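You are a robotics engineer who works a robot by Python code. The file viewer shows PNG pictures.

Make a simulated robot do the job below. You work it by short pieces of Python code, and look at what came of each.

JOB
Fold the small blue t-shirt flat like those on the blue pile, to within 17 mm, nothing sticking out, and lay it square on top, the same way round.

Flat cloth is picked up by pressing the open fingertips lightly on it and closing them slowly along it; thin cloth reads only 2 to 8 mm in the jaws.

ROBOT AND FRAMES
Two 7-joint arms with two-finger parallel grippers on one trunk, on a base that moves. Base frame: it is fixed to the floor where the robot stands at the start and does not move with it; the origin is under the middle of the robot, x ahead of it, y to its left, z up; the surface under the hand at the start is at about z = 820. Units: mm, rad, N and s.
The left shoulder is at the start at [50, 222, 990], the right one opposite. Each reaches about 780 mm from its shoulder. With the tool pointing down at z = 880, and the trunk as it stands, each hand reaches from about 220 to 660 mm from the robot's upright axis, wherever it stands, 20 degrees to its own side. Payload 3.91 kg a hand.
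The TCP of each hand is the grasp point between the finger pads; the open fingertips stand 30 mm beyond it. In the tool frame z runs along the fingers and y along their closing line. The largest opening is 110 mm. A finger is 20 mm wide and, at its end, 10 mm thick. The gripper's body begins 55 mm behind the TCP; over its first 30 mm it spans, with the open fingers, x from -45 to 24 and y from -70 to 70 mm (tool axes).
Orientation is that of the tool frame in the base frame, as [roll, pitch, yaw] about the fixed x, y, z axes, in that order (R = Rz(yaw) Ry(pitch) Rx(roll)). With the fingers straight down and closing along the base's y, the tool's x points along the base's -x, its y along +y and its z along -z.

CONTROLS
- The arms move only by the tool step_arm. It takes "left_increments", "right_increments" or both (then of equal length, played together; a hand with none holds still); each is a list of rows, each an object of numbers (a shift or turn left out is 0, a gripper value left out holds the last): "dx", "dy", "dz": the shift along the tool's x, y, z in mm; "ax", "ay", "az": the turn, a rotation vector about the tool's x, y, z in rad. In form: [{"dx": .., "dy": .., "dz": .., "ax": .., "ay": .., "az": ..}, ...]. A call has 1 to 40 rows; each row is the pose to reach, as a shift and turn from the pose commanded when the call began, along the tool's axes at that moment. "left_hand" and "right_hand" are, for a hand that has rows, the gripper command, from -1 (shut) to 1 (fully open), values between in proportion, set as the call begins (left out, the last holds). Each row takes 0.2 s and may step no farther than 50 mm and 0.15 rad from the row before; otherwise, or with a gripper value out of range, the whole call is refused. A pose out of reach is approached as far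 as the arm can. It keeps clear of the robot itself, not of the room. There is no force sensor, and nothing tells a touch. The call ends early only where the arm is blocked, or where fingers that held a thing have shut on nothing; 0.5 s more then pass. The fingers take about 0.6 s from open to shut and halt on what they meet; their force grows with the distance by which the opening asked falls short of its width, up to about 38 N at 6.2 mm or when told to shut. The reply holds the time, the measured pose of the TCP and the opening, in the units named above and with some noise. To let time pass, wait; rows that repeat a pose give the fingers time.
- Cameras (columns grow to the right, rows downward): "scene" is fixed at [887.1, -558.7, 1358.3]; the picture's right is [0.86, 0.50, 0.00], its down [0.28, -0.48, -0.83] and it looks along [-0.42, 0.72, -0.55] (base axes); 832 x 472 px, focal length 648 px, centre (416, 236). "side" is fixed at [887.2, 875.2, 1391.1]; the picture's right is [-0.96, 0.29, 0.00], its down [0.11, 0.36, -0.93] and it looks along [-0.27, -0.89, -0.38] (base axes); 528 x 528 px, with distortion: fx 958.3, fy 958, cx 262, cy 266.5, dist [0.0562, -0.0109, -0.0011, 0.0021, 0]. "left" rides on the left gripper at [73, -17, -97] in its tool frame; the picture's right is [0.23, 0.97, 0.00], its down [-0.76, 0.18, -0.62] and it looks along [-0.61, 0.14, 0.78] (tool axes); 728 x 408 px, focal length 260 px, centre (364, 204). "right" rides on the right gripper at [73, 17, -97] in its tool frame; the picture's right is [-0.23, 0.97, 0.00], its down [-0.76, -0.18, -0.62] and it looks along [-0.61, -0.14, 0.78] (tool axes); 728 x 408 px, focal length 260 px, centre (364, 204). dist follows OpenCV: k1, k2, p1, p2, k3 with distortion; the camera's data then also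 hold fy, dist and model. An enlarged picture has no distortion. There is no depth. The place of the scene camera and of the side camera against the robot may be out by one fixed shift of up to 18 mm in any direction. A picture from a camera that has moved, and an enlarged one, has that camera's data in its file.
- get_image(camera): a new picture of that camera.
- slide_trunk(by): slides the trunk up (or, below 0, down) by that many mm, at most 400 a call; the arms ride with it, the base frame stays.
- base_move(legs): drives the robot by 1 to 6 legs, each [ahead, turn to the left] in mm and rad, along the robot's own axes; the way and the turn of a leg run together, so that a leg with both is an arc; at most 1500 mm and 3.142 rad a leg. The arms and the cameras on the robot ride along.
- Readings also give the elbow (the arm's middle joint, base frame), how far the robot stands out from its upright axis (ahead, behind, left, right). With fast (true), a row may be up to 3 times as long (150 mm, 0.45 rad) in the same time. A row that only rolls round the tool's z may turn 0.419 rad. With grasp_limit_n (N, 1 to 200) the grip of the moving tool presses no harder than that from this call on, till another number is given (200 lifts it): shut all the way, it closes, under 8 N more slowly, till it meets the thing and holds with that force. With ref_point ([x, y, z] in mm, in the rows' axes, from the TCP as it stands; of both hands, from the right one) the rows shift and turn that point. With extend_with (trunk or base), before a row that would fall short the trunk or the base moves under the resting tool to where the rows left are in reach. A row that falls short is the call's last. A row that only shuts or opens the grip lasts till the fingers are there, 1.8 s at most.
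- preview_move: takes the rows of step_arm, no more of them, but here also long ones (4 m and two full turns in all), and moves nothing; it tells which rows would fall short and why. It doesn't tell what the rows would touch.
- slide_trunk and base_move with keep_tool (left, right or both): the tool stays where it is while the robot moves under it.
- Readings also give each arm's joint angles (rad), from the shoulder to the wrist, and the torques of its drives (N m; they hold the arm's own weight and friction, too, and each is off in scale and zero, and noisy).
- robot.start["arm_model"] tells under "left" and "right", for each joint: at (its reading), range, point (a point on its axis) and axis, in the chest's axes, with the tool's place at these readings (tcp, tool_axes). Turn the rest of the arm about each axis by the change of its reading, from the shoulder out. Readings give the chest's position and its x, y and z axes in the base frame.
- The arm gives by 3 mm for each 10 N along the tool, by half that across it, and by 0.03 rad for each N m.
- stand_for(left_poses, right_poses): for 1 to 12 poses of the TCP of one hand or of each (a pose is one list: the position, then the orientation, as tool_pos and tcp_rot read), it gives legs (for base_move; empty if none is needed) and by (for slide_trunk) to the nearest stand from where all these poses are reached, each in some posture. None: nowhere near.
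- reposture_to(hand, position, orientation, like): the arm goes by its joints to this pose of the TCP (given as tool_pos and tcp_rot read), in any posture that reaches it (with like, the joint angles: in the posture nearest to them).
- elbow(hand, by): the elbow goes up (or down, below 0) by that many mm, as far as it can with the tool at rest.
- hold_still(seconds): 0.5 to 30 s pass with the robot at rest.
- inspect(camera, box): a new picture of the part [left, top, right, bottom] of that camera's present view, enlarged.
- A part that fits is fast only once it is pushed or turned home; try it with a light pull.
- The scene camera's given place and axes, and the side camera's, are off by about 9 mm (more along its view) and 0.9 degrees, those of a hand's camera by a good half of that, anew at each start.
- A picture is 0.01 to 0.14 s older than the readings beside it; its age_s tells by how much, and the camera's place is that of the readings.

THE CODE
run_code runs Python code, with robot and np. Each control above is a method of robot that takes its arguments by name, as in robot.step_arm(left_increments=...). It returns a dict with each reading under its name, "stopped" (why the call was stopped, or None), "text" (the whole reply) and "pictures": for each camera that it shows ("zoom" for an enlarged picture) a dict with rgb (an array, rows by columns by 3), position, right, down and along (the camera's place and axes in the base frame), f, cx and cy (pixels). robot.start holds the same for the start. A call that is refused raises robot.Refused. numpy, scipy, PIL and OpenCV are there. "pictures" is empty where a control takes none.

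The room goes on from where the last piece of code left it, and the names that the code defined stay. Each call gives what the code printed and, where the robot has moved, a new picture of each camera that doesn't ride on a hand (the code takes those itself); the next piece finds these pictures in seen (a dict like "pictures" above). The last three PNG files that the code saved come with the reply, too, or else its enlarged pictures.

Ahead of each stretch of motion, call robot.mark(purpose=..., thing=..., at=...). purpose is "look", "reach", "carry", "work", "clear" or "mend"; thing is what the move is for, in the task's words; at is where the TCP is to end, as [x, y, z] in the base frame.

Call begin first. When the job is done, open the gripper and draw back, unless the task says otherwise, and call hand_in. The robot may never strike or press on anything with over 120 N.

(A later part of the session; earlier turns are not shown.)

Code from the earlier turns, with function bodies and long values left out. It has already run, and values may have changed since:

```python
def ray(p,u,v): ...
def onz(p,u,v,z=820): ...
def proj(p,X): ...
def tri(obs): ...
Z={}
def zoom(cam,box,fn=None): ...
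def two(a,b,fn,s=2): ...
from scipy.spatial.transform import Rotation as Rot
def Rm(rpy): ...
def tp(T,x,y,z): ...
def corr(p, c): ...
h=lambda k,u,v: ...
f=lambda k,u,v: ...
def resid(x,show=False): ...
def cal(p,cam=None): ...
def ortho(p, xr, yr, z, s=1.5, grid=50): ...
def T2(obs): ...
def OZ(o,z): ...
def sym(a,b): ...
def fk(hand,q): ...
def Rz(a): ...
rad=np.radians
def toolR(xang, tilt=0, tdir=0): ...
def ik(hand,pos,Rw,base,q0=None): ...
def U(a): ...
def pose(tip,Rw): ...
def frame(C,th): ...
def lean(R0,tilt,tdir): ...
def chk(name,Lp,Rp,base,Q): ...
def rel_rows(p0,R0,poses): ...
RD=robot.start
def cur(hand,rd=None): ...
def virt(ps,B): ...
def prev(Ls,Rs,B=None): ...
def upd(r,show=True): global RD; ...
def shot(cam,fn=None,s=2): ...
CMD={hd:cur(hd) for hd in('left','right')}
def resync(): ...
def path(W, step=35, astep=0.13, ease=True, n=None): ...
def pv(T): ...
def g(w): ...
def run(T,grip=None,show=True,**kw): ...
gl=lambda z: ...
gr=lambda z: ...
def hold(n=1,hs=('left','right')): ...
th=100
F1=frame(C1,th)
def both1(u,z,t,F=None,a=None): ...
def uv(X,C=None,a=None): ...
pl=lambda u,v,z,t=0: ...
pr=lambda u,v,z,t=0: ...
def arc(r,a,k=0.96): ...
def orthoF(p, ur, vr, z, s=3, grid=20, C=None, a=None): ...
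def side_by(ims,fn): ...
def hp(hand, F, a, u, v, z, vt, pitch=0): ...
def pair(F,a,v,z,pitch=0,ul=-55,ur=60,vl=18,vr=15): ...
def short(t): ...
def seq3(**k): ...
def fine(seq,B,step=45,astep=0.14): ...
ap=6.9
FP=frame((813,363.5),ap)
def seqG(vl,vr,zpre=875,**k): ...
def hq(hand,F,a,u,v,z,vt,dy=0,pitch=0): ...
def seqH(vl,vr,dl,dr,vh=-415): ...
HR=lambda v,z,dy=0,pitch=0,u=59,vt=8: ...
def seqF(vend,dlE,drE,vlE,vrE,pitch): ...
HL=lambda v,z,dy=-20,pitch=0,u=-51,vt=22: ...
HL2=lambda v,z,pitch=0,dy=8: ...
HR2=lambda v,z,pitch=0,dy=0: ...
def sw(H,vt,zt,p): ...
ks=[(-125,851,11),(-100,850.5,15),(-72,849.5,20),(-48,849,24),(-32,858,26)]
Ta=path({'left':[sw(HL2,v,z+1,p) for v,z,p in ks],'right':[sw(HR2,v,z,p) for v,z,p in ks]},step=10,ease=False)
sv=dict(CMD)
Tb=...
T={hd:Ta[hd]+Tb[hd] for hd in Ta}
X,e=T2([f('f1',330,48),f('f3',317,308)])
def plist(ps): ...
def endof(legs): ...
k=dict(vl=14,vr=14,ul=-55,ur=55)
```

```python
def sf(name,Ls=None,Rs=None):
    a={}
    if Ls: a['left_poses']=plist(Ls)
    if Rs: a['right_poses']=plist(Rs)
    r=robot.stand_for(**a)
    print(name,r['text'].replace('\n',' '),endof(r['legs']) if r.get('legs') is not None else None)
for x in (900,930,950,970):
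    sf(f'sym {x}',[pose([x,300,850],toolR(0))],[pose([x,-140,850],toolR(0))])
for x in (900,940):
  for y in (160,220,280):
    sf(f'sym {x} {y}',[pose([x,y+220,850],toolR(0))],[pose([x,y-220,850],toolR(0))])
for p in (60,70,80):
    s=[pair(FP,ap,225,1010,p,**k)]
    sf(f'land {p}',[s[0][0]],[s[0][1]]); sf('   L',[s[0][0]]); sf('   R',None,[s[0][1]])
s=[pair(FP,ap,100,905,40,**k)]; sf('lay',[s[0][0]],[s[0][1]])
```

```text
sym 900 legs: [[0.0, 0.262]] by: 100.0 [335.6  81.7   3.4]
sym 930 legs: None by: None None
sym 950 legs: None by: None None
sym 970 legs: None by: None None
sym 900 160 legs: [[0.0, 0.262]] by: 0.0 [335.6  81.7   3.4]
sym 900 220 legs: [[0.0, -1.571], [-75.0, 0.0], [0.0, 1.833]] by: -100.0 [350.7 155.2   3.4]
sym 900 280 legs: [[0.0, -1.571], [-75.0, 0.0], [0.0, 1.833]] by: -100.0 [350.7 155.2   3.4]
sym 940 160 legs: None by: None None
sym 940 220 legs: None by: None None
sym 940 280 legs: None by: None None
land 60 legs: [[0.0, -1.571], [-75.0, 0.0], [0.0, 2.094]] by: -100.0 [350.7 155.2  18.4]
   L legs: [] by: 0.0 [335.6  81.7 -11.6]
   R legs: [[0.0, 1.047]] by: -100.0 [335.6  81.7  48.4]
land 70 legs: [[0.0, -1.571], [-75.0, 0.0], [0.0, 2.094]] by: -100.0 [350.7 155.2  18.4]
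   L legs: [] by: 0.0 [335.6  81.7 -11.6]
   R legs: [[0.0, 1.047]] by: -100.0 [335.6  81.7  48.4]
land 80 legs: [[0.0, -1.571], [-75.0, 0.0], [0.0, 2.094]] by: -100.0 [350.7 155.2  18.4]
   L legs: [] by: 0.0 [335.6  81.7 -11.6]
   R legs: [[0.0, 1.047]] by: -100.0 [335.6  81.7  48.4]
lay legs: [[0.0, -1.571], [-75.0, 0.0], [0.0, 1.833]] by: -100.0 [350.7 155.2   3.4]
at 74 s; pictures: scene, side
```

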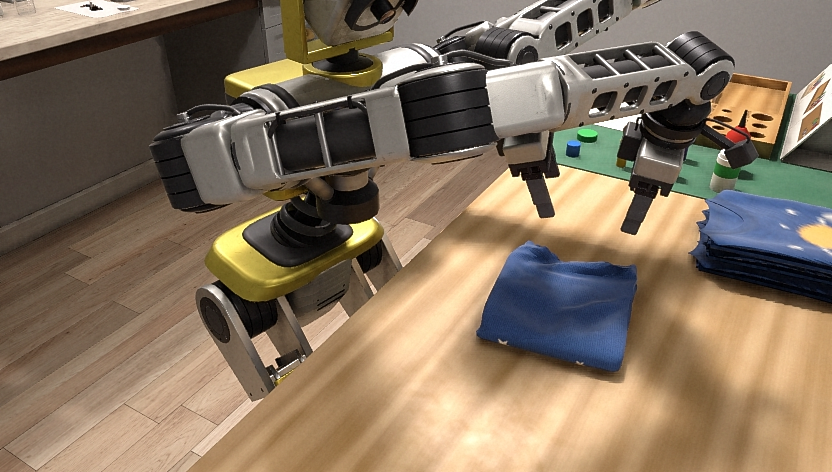

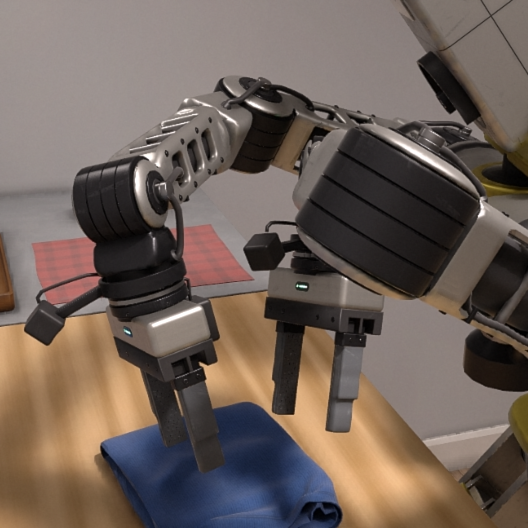

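```python
rng=np.random.default_rng(0)
def ikbest(hand,pos,Rw,base,seeds):
    best=None
    for q0 in seeds:
        q,e,pts=ik(hand,pos,Rw,base,np.array(q0))
        if best is None or e<best[1]-0.5: best=(q,e,pts)
    return best
sR=[[2.0,-0.2,-2.2,0.8,-1.0,0.9,2.0]]; sL=[[1.9,0.4,-1.6,0.9,-1.4,0.9,-1.3]]
for B in [(335,82,11,1040),(335,82,18,1040),(335,82,25,1040),(335,140,10,1040),(335,170,10,1040),(360,170,4,1040),(320,150,18,1040)]:
    out=[]
    for vr,p in ((15,55),(28,55),(15,70),(28,70)):
        P_,Rw=hq('right',FP,ap,57,212,1005,vr,0,p); q,e,pts=ikbest('right',P_,Rw,B,sR)
        out.append(f"R{vr}/{p}: e{e:.0f} r{np.linalg.norm(pts[5]-pts[1]):.0f} j2 {q[1]:.2f} j7 {q[6]:.1f}")
    P_,Rw=hq('left',FP,ap,-55,212,1005,10,0,60); q,e,pts=ikbest('left',P_,Rw,B,sL)
    out.append(f"L: e{e:.0f} r{np.linalg.norm(pts[5]-pts[1]):.0f}")
    print(B,' | '.join(out))
```

```text
(335, 82, 11, 1040) R15/55: e1 r586 j2 -0.40 j7 2.3 | R28/55: e0 r574 j2 -0.23 j7 2.2 | R15/70: e0 r561 j2 -0.22 j7 3.0 | R28/70: e0 r550 j2 -0.08 j7 3.0 | L: e0 r512
(335, 82, 18, 1040) R15/55: e0 r561 j2 -0.21 j7 2.7 | R28/55: e0 r547 j2 -0.06 j7 2.5 | R15/70: e0 r534 j2 0.04 j7 3.0 | R28/70: e0 r522 j2 0.17 j7 3.0 | L: e0 r539
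(335, 82, 25, 1040) R15/55: e0 r533 j2 -0.04 j7 2.9 | R28/55: e0 r519 j2 0.09 j7 2.8 | R15/70: e0 r507 j2 0.26 j7 3.0 | R28/70: e0 r495 j2 0.39 j7 3.0 | L: e0 r566
(335, 140, 10, 1040) R15/55: e0 r555 j2 -0.22 j7 2.6 | R28/55: e0 r546 j2 -0.06 j7 2.3 | R15/70: e0 r527 j2 0.02 j7 3.0 | R28/70: e0 r520 j2 0.14 j7 2.9 | L: e0 r494
(335, 170, 10, 1040) R15/55: e0 r538 j2 -0.16 j7 2.6 | R28/55: e0 r531 j2 0.02 j7 2.3 | R15/70: e0 r510 j2 0.13 j7 3.0 | R28/70: e0 r505 j2 0.25 j7 2.8 | L: e0 r490
(360, 170, 4, 1040) R15/55: e0 r540 j2 -0.26 j7 2.6 | R28/55: e0 r533 j2 -0.09 j7 2.3 | R15/70: e0 r512 j2 0.00 j7 3.0 | R28/70: e0 r507 j2 0.12 j7 2.9 | L: e0 r442
(320, 150, 18, 1040) R15/55: e0 r530 j2 -0.03 j7 2.8 | R28/55: e0 r522 j2 0.10 j7 2.4 | R15/70: e0 r502 j2 0.27 j7 3.0 | R28/70: e0 r496 j2 0.39 j7 2.9 | L: e0 r539
at 74 s; pictures: none, as the robot has not moved
```

```python
robot.mark(purpose='reach',thing='folded blue t-shirt',at=[float(x) for x in HL2(-92,835)[0]])
r=upd(robot.base_move(legs=[[0,0.516]],keep_tool='both'))
print(r['text']); resync()
```

```text
stopped stopped in leg 1: the robot was blocked (the scanner: something stands in the base's way); the commanded pose is now the measured one t 81.2 base [331.3, 83.4, 0.236] chest [335.4, 81.9, 1040.1]
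  left [629.4, 173.4, 961.4] [-2.868, -0.304, 0.225] w 69.8 elb [572.0, 393.0, 1196.0] q [2.128, 0.147, -1.66, 2.051, -1.293, 1.669, 1.859]
  right [749.8, 194.4, 962.9] [-2.875, 0.136, 0.208] w 69.8 elb [707.0, -127.0, 1166.0] q [2.04, 0.297, -1.866, 1.51, -0.873, 1.279, 1.124]
t: 81.2
left_tool_pos: [629.4, 173.4, 961.4]
left_tcp_rot: [-2.868, -0.304, 0.225]
left_grip_width: 69.8
left_joint angles: [2.128, 0.147, -1.66, 2.051, -1.293, 1.669, 1.859]
left_joint torques: [8.61, 2.97, 3.56, -3.17, 0.0, 0.29, 0.08]
left_elbow: [572.0, 393.0, 1196.0]
right_tool_pos: [749.8, 194.4, 962.9]
right_tcp_rot: [-2.875, 0.136, 0.208]
right_grip_width: 69.8
right_joint angles: [2.04, 0.297, -1.866, 1.51, -0.873, 1.279, 1.124]
right_joint torques: [12.47, 1.16, 6.55, -2.7, 0.17, -0.12, -0.1]
right_elbow: [707.0, -127.0, 1166.0]
trunk travel left (down, up): [-282.0, 200.0]
robot x, y, heading: [331.3, 83.4, 0.236]
stands out: [540.0, 290.0, 310.0, 360.0]
chest position: [335.4, 81.9, 1040.1]
chest axes: [[0.9714, 0.2375, 0.0], [-0.2375, 0.9714, 0.0], [0.0, 0.0, 1.0]]
stopped in leg 1: the robot was blocked (the scanner: something stands in the base's way); the commanded pose is now the measured one
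at 81 s; pictures: scene, side
```

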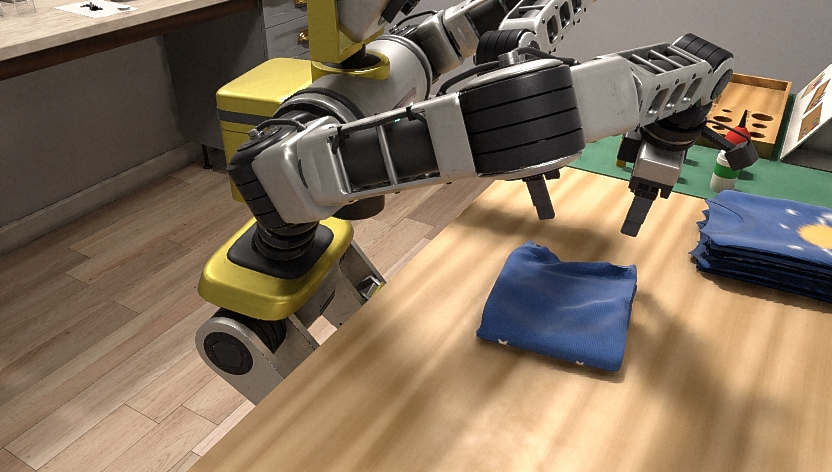

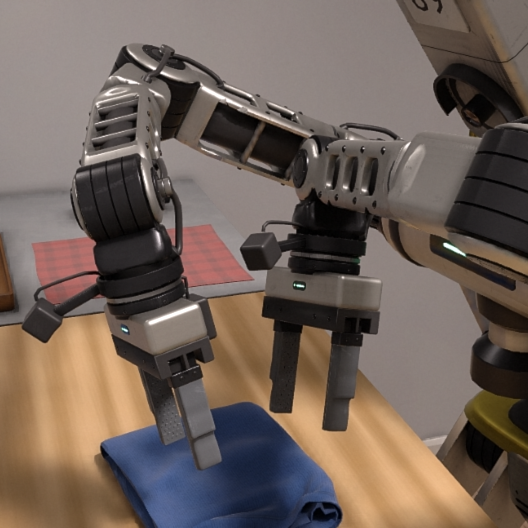

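```python
def pr2(F,a,v,z,pitch,vl,vr,ul=-58,ur=58,dl=0,dr=0): return hq('left',F,a,ul,v,z,vl,dl,pitch),hq('right',F,a,ur,v,z,vr,dr,pitch)
def frame_at(X,a,v): 
    C=np.array(X[:2])-v*U(a)[:2]; return frame(C,a)
def seq4(vl,vr,pl_,vland,pend,zl=1008):
    g0=F1(0,-92,0); gl_=FP(0,vland,0)
    s=[pr2(F1,th,-92,870,0,vl,vr),pr2(F1,th,-92,834,0,vl,vr),pr2(F1,th,-105,900,0,vl,vr),pr2(F1,th,-110,990,5,vl,vr)]
    s.append(pr2(frame_at((775,220),62,0),62,0,1045,20,vl,vr))
    s.append(pr2(frame_at((920,335),24,0),24,0,1045,42,vl,vr))
    s+= [pr2(FP,ap,vland,zl+15,pl_,vl,vr),pr2(FP,ap,vland-8,zl-8,pl_,vl,vr),pr2(FP,ap,160,955,(pl_+pend)/2,vl,vr),pr2(FP,ap,108,914,pend,vl,vr)]
    return s
def pvs(s,step=45):
    T=path({'left':[x[0] for x in s],'right':[x[1] for x in s]},step=step,astep=0.14,ease=False)
    try: return len(T['left']),short(pv(T))
    except robot.Refused as e: return 'REFUSED',str(e)
for vl,vr,p,vland,pend in ((14,22,58,215,35),(14,22,65,220,35),(14,16,62,215,35),(12,28,58,220,35),(12,28,65,228,40),(14,22,55,210,25)):
    print(vl,vr,p,vland,pend,pvs(seq4(vl,vr,p,vland,pend)))
```

```text
14 22 58 215 35 (24, 'every row is in reach')
14 22 65 220 35 (26, 'every row is in reach')
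14 16 62 215 35 (25, 'every row is in reach')
12 28 58 220 35 (25, 'every row is in reach')
12 28 65 228 40 (26, 'every row is in reach')
14 22 55 210 25 (25, 'every row is in reach')
at 81 s; pictures: scene, side
```

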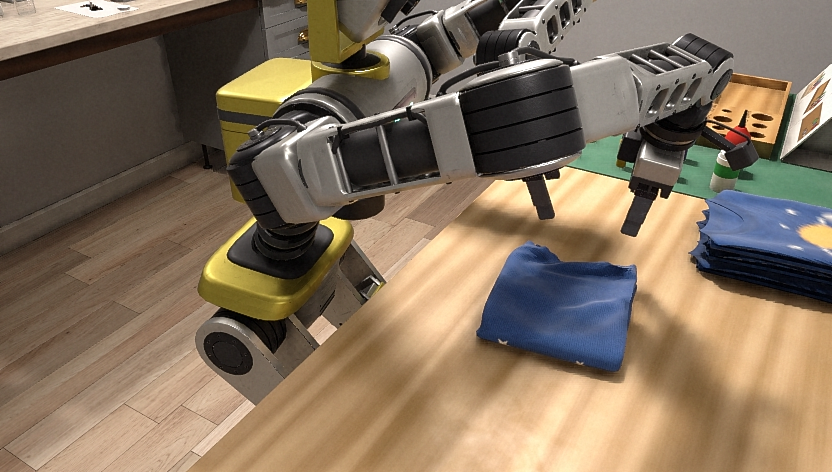

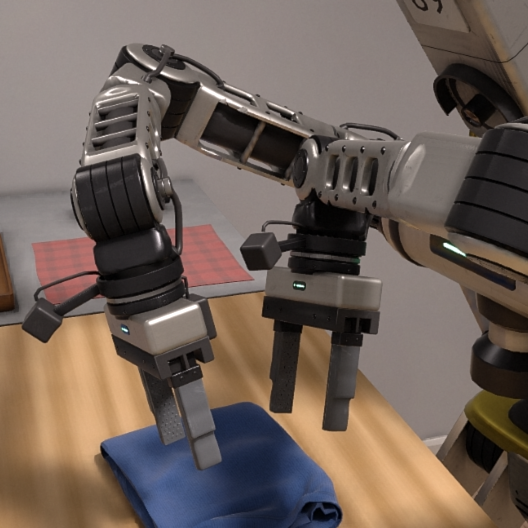

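```python
VL,VR=14,16
G4=lambda z,v=-87,p=-1.5:pr2(F1,th,v,z,p,VL,VR,-60,60)
s=[G4(885,-82,1),G4(856)]
T=path({'left':[x[0] for x in s],'right':[x[1] for x in s]},step=24,ease=False)
for z in (845,836,829.8):
    a,b=G4(z); T['left'].append(a); T['right'].append(b)
print(len(T['left']),pv(T))
if 'every row' in pv(T):
    robot.mark(purpose='reach',thing='folded blue t-shirt',at=[float(x) for x in T['left'][-1][0]])
    r=run(T,grip={'left':64,'right':64})
    L17=zoom('left',[180,30,560,290],'a.png'); R17=zoom('right',[180,30,560,290],'b.png')
    Z['f2']=zoom('side',[130,400,360,528],'c.png')
```

```text
7 every row is in reach
stopped None t 82.9 base [331.3, 83.4, 0.236] chest [335.0, 81.8, 1040.4]
  left [623.1, 132.9, 860.6] [3.116, -0.248, 0.181] w 63.6 elb [600.0, 405.0, 1127.0] q [1.88, 0.164, -1.78, 2.187, -1.653, 1.333, 1.97]
  right [757.3, 156.6, 860.8] [3.11, 0.278, 0.166] w 63.6 elb [721.0, -92.0, 1124.0] q [1.887, 0.19, -2.023, 1.403, -0.937, 1.408, 1.093]
  err left [-0.64 -0.49  1.7 ] [ 2.   -3.44  0.28] tq [8.14, 1.4, 2.79, -1.44, 0.14, 0.07, 0.07]
  err right [ 0.09 -0.32  2.17] [-3.94 -1.83  0.17] tq [11.07, 0.05, 4.5, -1.55, 0.07, -0.01, -0.09]
at 84 s; pictures: scene, side, a.png, b.png, c.png
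```

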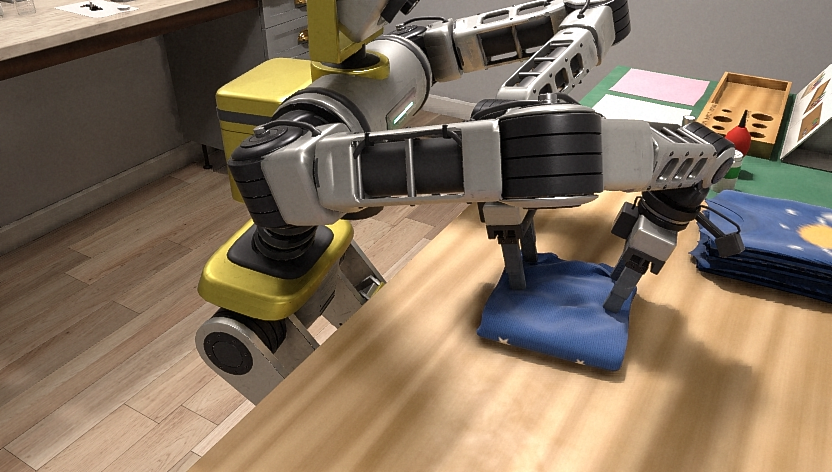

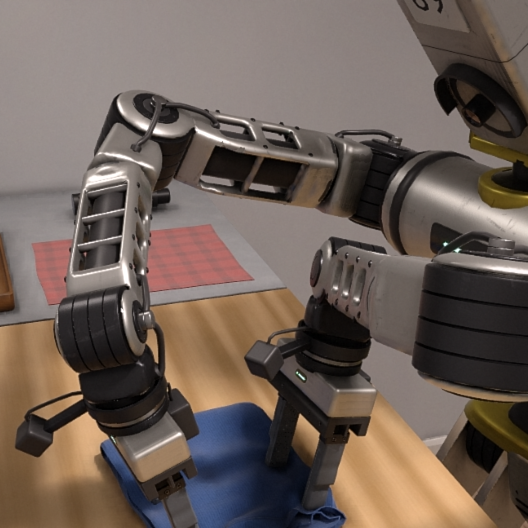

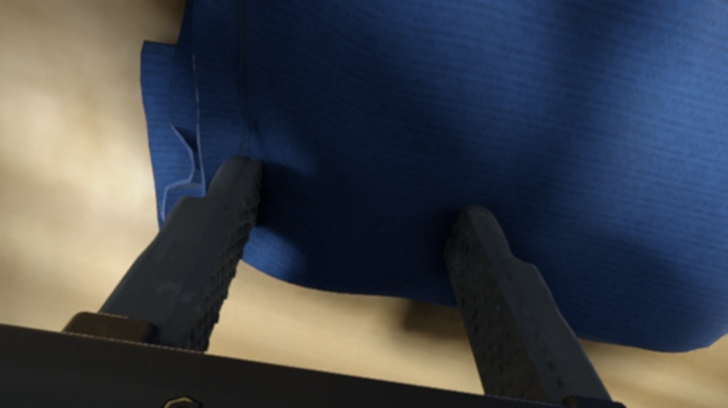

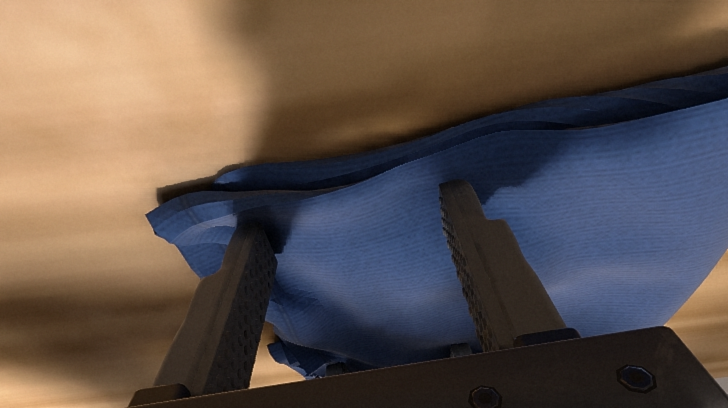

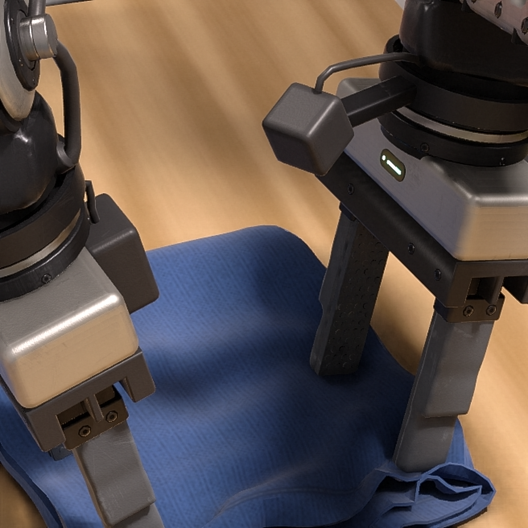

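```python
robot.mark(purpose='carry',thing='folded blue t-shirt',at=[float(x) for x in pr2(FP,ap,108,914,35,VL,VR)[0][0]])
r=run(hold(1),grip={'left':0,'right':0},grasp_limit_n=7.5)
L18=zoom('left',[180,30,560,290],'a.png'); R18=zoom('right',[180,30,560,290],'b.png')
Z['f2']=zoom('side',[130,400,360,528],'c.png')
```

```text
stopped None t 88.0 base [331.3, 83.4, 0.236] chest [335.0, 81.8, 1040.1]
  left [623.0, 133.3, 860.4] [3.117, -0.246, 0.18] w 19.1 elb [600.0, 405.0, 1126.0] q [1.88, 0.164, -1.78, 2.187, -1.651, 1.337, 1.969]
  right [756.8, 157.2, 860.5] [3.117, 0.277, 0.168] w 14.0 elb [722.0, -93.0, 1123.0] q [1.885, 0.194, -2.019, 1.407, -0.939, 1.405, 1.093]
  err left [-0.74 -0.09  1.5 ] [ 2.59 -1.3  -0.48] tq [7.55, 0.7, 2.42, -1.04, 0.25, -0.05, 0.05]
  err right [-0.41  0.28  1.87] [ 2.86 -1.7   0.25] tq [12.18, 0.77, 4.41, -0.85, 0.04, 0.03, -0.01]
at 88 s; pictures: scene, side, a.png, b.png, c.png
```

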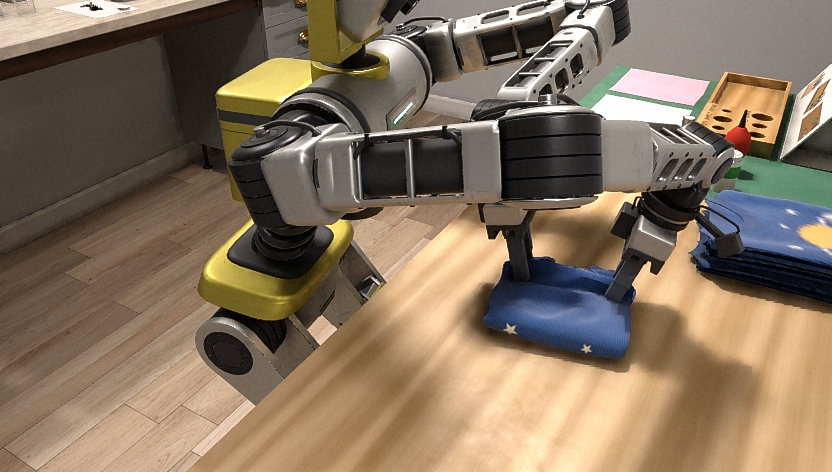

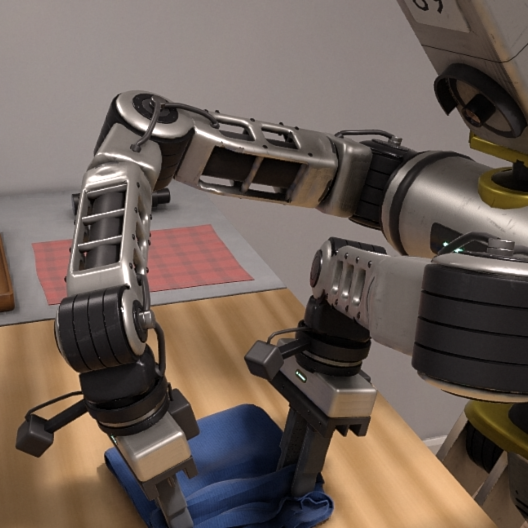

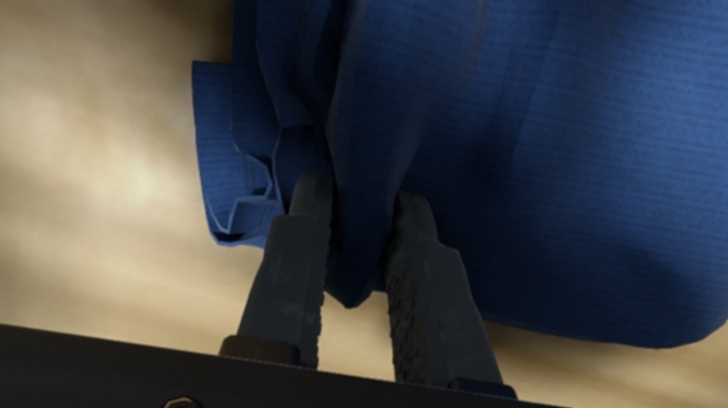

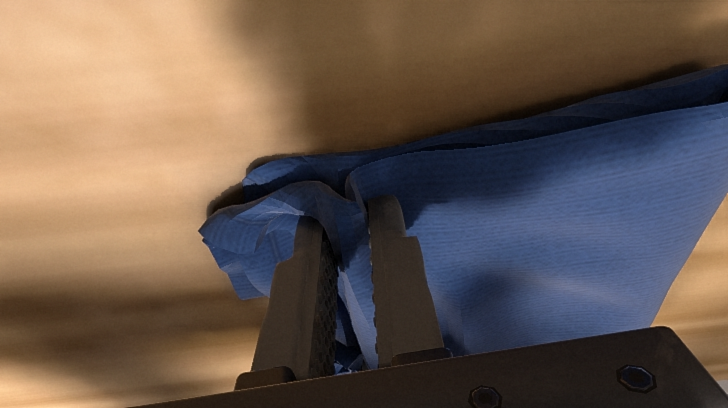

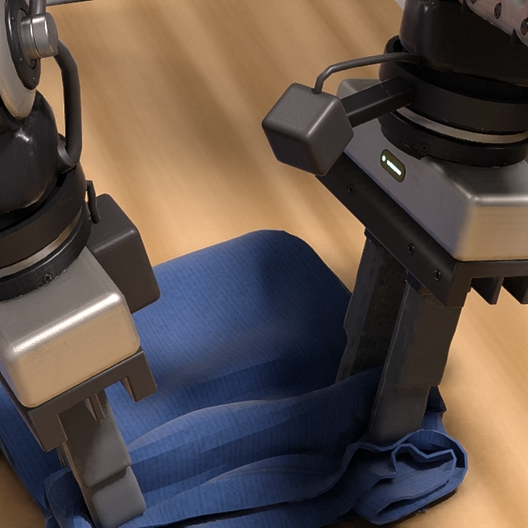

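```python
Z['f1b']=zoom('scene',[465,225,650,380],'a.png')
Z['k1']=zoom('right',[270,95,450,200],'b.png')
S18=shot('scene')
side_by([orthoF(p,(-120,125),(-270,25),z,2.6) for p,z in ((Z['f1'],835),(Z['f1b'],835),(R17,828),(R18,828))],'c.png')
```

```text
at 88 s; pictures: a.png, b.png
```

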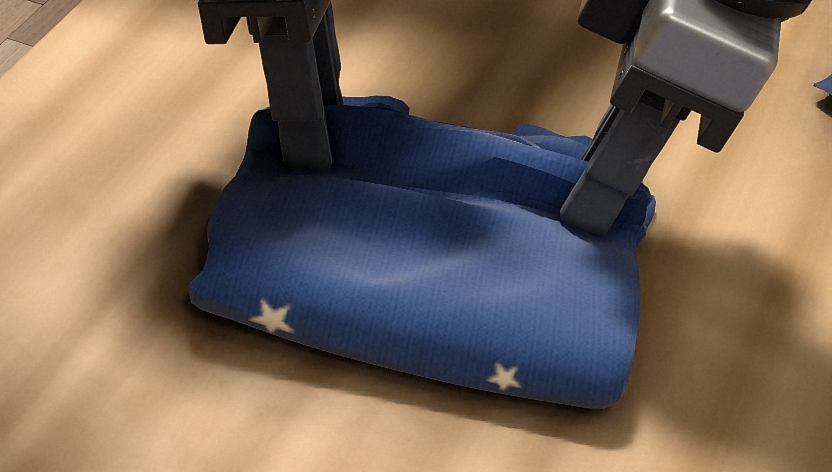

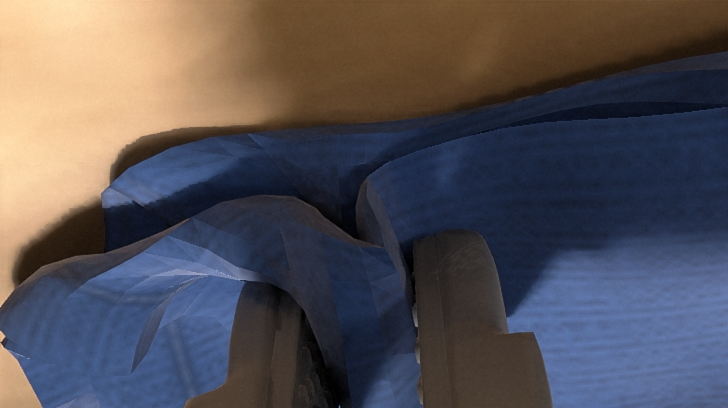

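View /workdir/runs/start0/c.png

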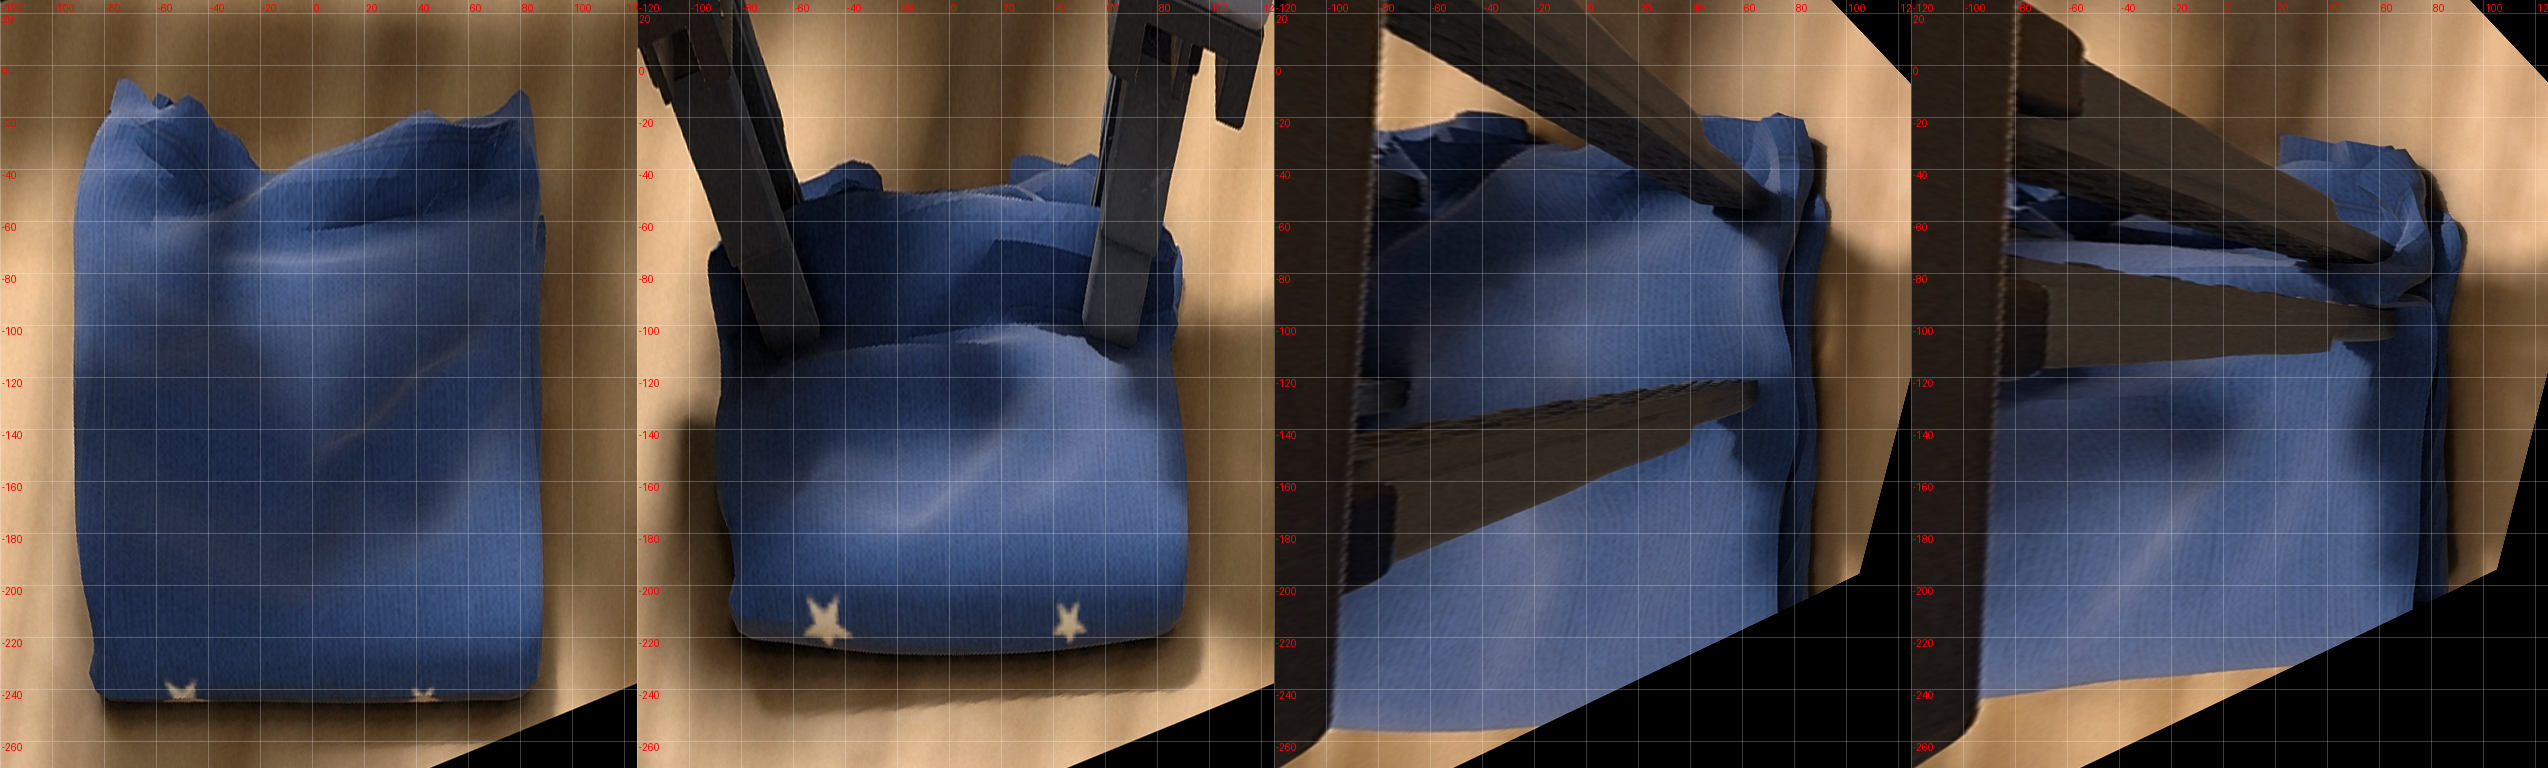

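```python
for k_,(o,z) in {'shB before':((R17,217,178),828),'shB now':((R18,244,182),828)}.items():
    X=OZ(o,z); print(k_,uv(X))
R18f=shot('right','a.png'); L18f=shot('left','b.png')
side_by([orthoF(p,(-120,125),(-270,25),z,2.6) for p,z in ((Z['f1'],835),(Z['f1b'],835),(R17,828),(R18,828))],'c2.png')
```

```text
shB before [ 90.7 -51.1]
shB now [ 86.3 -57.5]
at 88 s; pictures: a.png, b.png
```

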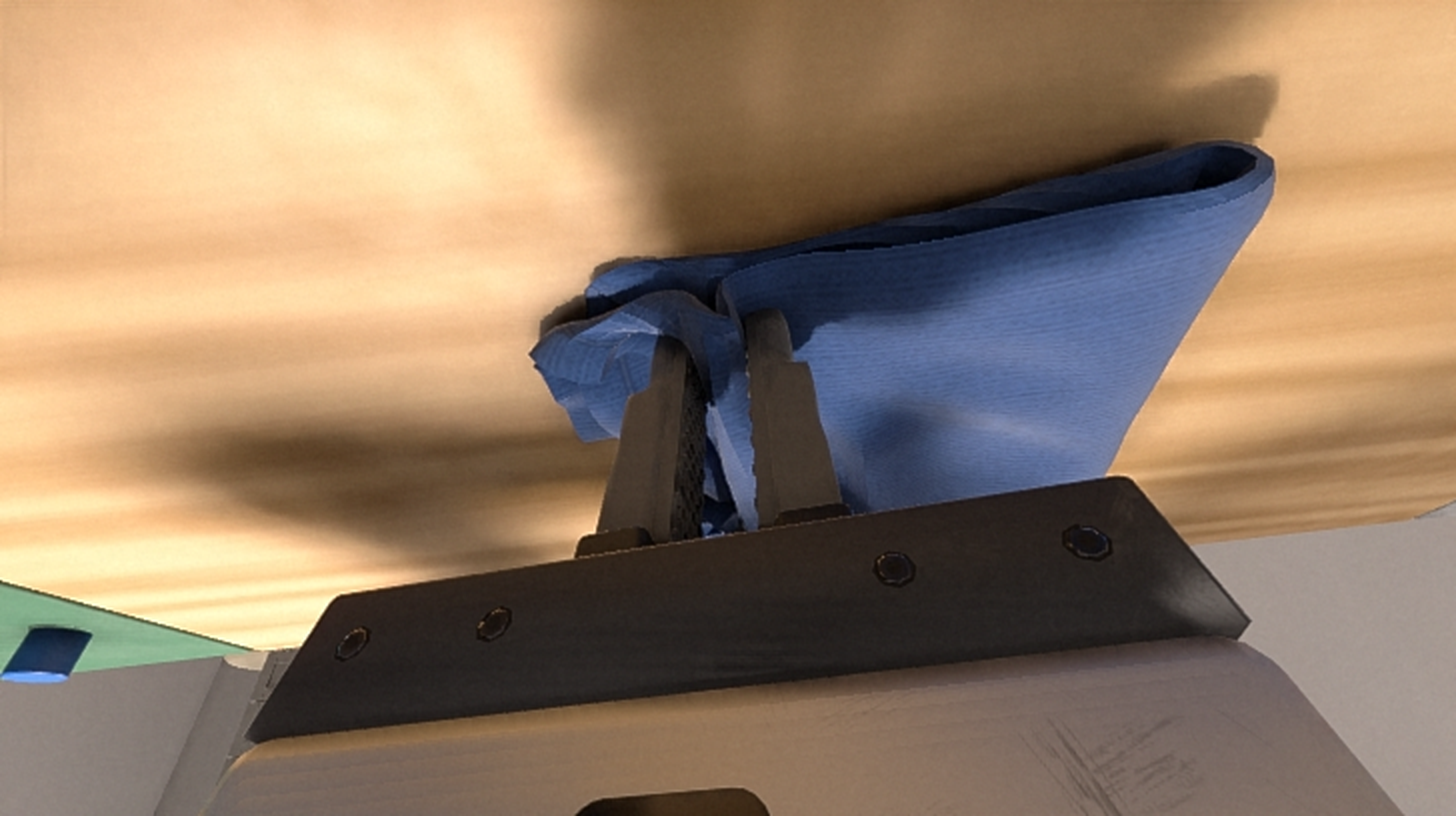

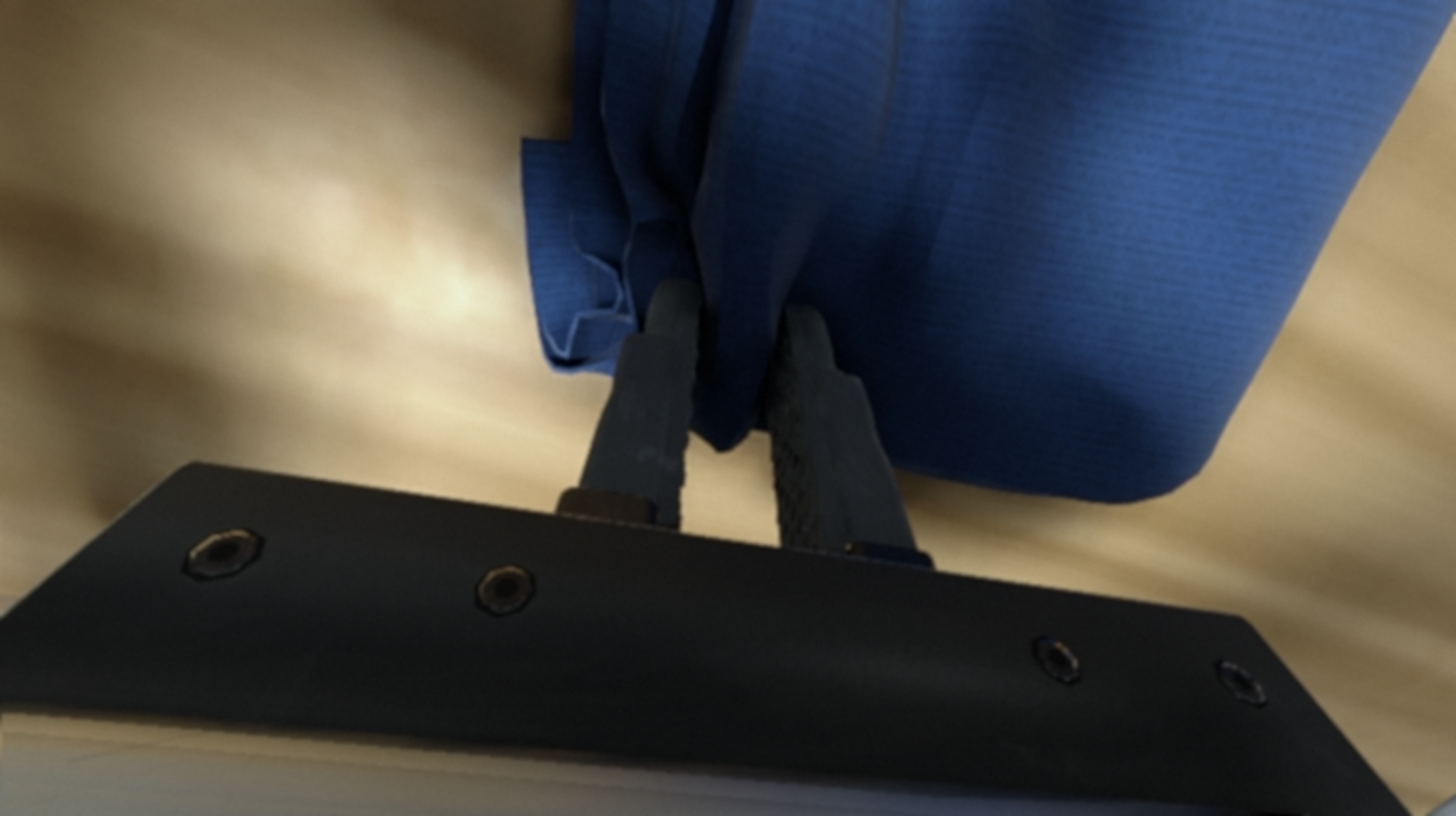

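```python
s=[G4(830),G4(831),G4(838),G4(849,-88),G4(860,-89)]
T={'left':[x[0] for x in s],'right':[x[1] for x in s]}
r=run(T,grip={'left':0,'right':0},grasp_limit_n=36)
R19=zoom('right',[200,30,640,280],'a.png'); L19=zoom('left',[180,30,560,290],'b.png')
Z['f2']=zoom('side',[130,400,360,528],'c.png')
```

```text
stopped None t 89.4 base [331.3, 83.4, 0.236] chest [335.4, 81.9, 1040.1]
  left [624.4, 131.6, 889.0] [3.114, -0.244, 0.18] w 9.8 elb [594.0, 409.0, 1140.0] q [1.923, 0.182, -1.709, 2.173, -1.566, 1.374, 1.929]
  right [757.3, 154.7, 889.4] [3.115, 0.283, 0.169] w 8.2 elb [718.0, -98.0, 1136.0] q [1.93, 0.206, -1.988, 1.403, -0.908, 1.466, 1.091]
  err left [ 0.31  0.18 -0.1 ] [-0.63  0.15 -1.21] tq [9.24, 2.01, 4.19, -1.6, 0.09, 0.11, 0.12]
  err right [-0.26 -0.25  0.57] [-0.04  3.89  1.8 ] tq [13.68, 1.34, 6.11, -2.29, 0.24, 0.24, -0.11]
at 91 s; pictures: scene, side, a.png, b.png, c.png
```

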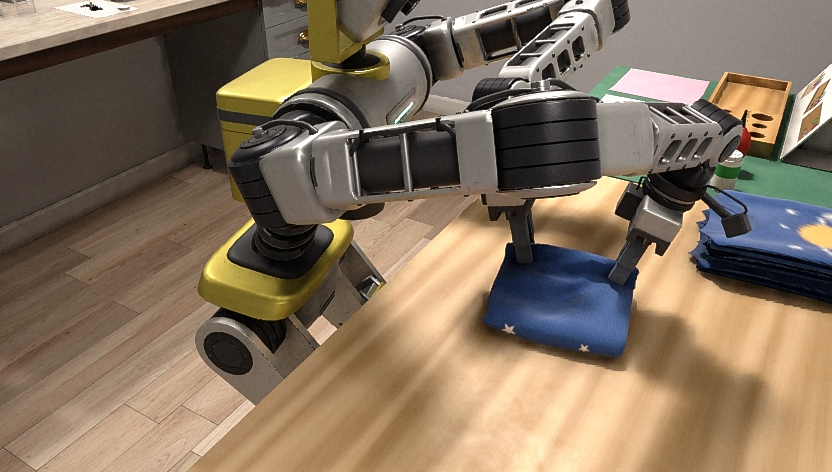

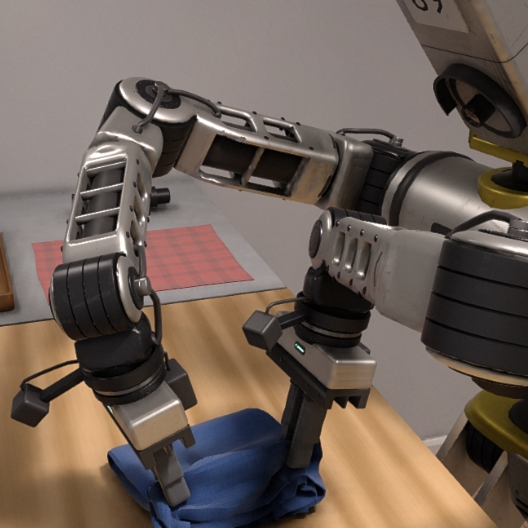

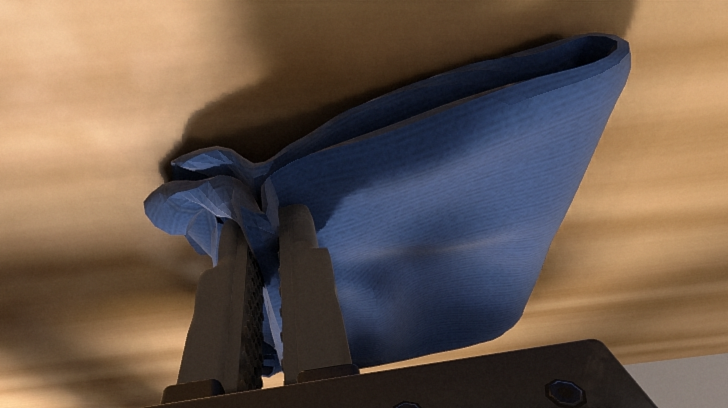

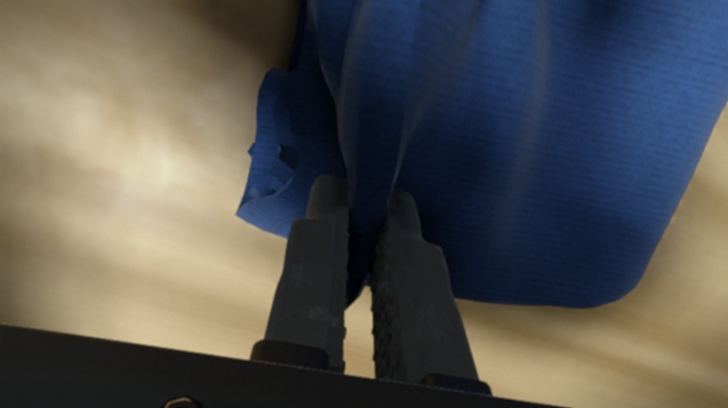

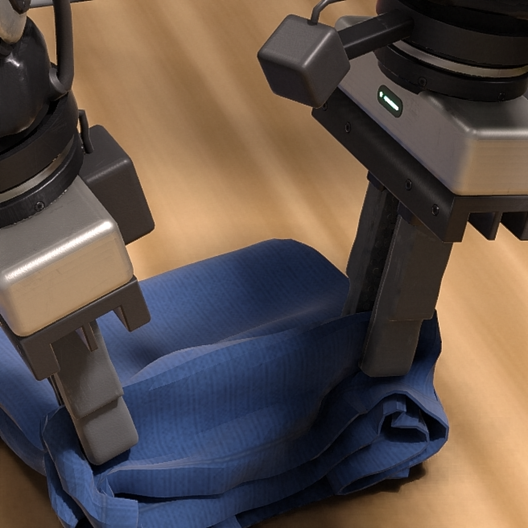

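```python
s=[G4(910,-108,0),G4(965,-128,3),G4(1000,-128,8)]
T=path({'left':[x[0] for x in s],'right':[x[1] for x in s]},step=24)
print(len(T['left']),pv(T))
if 'every row' in pv(T):
    r=run(T)
    Z['m1']=zoom('side',[90,230,370,528],'a.png')
    Z['m2']=zoom('scene',[450,110,700,340],'b.png')
    R20=shot('right','c.png')
```

```text
8 every row is in reach
stopped None t 97.2 base [331.3, 83.4, 0.236] chest [335.5, 82.0, 1040.7]
  left [631.8, 88.0, 1029.0] [-3.002, -0.237, 0.138] w 9.8 elb [574.0, 344.0, 1211.0] q [2.175, -0.016, -1.468, 1.77, -1.178, 1.703, 1.709]
  right [765.3, 111.4, 1028.6] [-2.999, 0.277, 0.215] w 8.2 elb [694.0, -162.0, 1186.0] q [2.135, 0.407, -1.857, 1.403, -0.749, 1.656, 0.998]
  err left [ 0.11 -0.28  0.17] [-4.77  4.3  -2.86] tq [7.86, 5.25, 3.8, -3.28, 0.06, 0.14, 0.02]
  err right [ 0.14 -0.45  0.04] [-2.54 -0.01  1.29] tq [12.56, -0.11, 6.11, -2.78, 0.31, 0.05, -0.02]
at 98 s; pictures: scene, side, a.png, b.png, c.png
```

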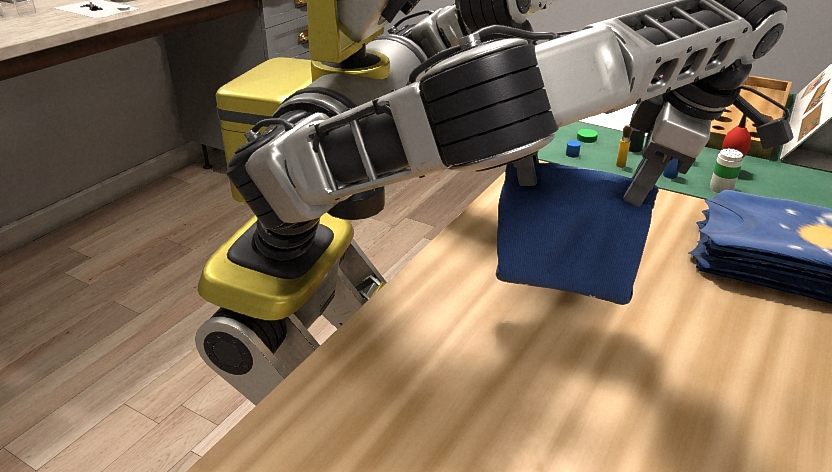

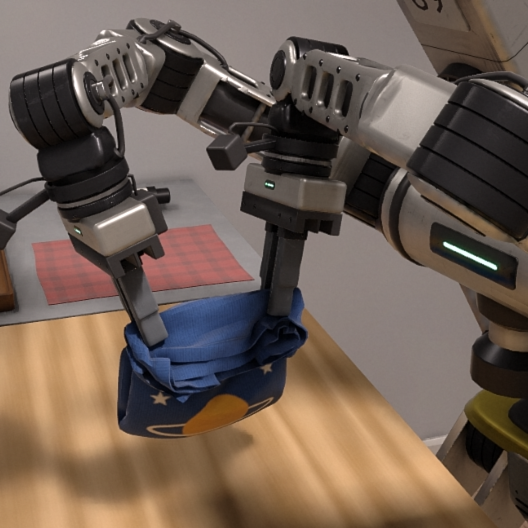

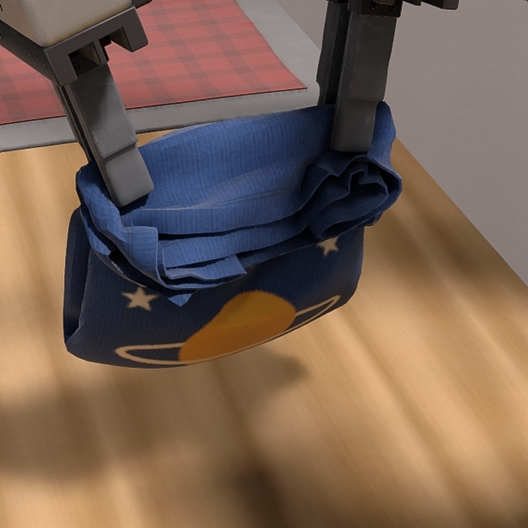

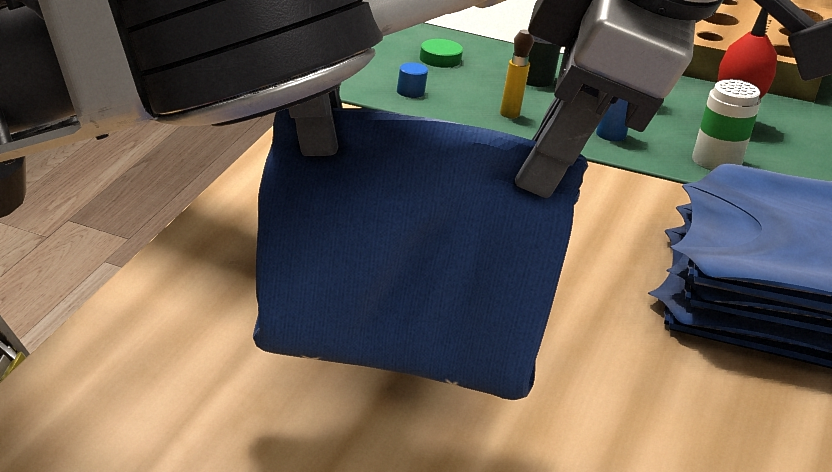

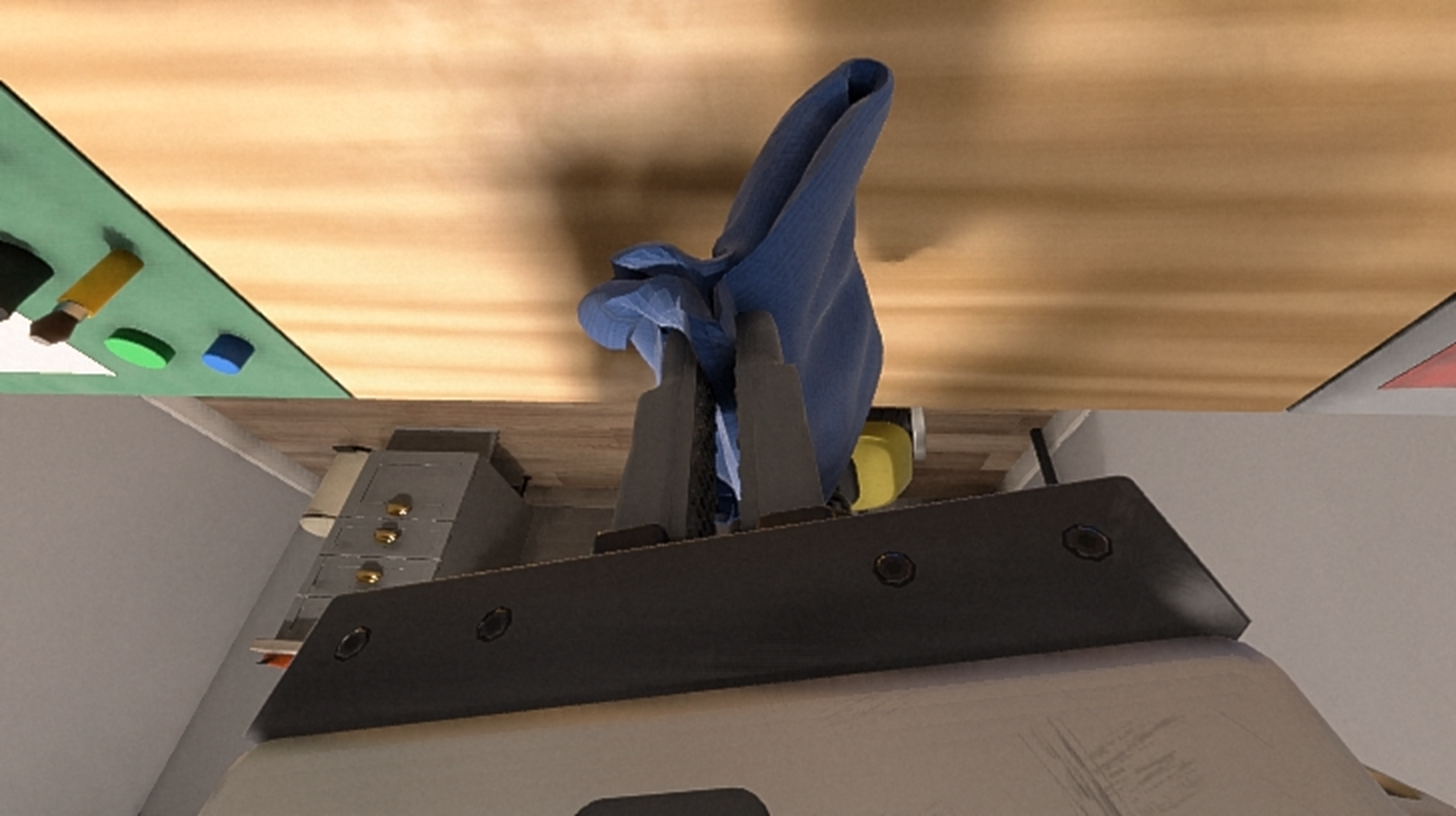

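```python
for k_,o in {'bottom far':[f('m2',528,396),(R20,875/2,62/2),f('m1',72,355)],'bottom near':[f('m2',256,347),f('m1',352,300)]}.items():
    X,e=T2(o); print(k_,X,uv(X),e)
PP=lambda v,z,p,du=0:pr2(FP,ap,v,z,p,VL,VR,-60+du,60+du)
s=[pr2(frame_at((775,205),66,0),66,0,1045,24,VL,VR,-60,60),pr2(frame_at((915,330),26,0),26,0,1050,46,VL,VR,-60,60),PP(216,1034,62)]
T=path({'left':[x[0] for x in s],'right':[x[1] for x in s]},step=28,astep=0.10)
print(len(T['left']),pv(T))
sp=[np.linalg.norm((a[0]+30*a[1][:,2])-(b[0]+30*b[1][:,2])) for a,b in zip(T['left'],T['right'])]; print(np.round(sp,1))
```

```text
bottom far [784.52  68.58 887.55] [  79.8 -178. ] [array([-4.7,  1. ]), array([-3.2, -4.7]), array([-0.4, -5.3])]
bottom near [621.56  48.39 875.4 ] [ -84.2 -169.6] [array([-5.7, -4.9]), array([-6.7,  4.4])]
22 every row is in reach
[119.6 119.  118.7 118.6 118.8 119.1 119.8 120.4 120.3 119.9 119.4 119.1 119.  119.2 119.7 120.2 120.6 120.9 121.  120.7 120.3 120. ]
at 98 s; pictures: scene, side
```

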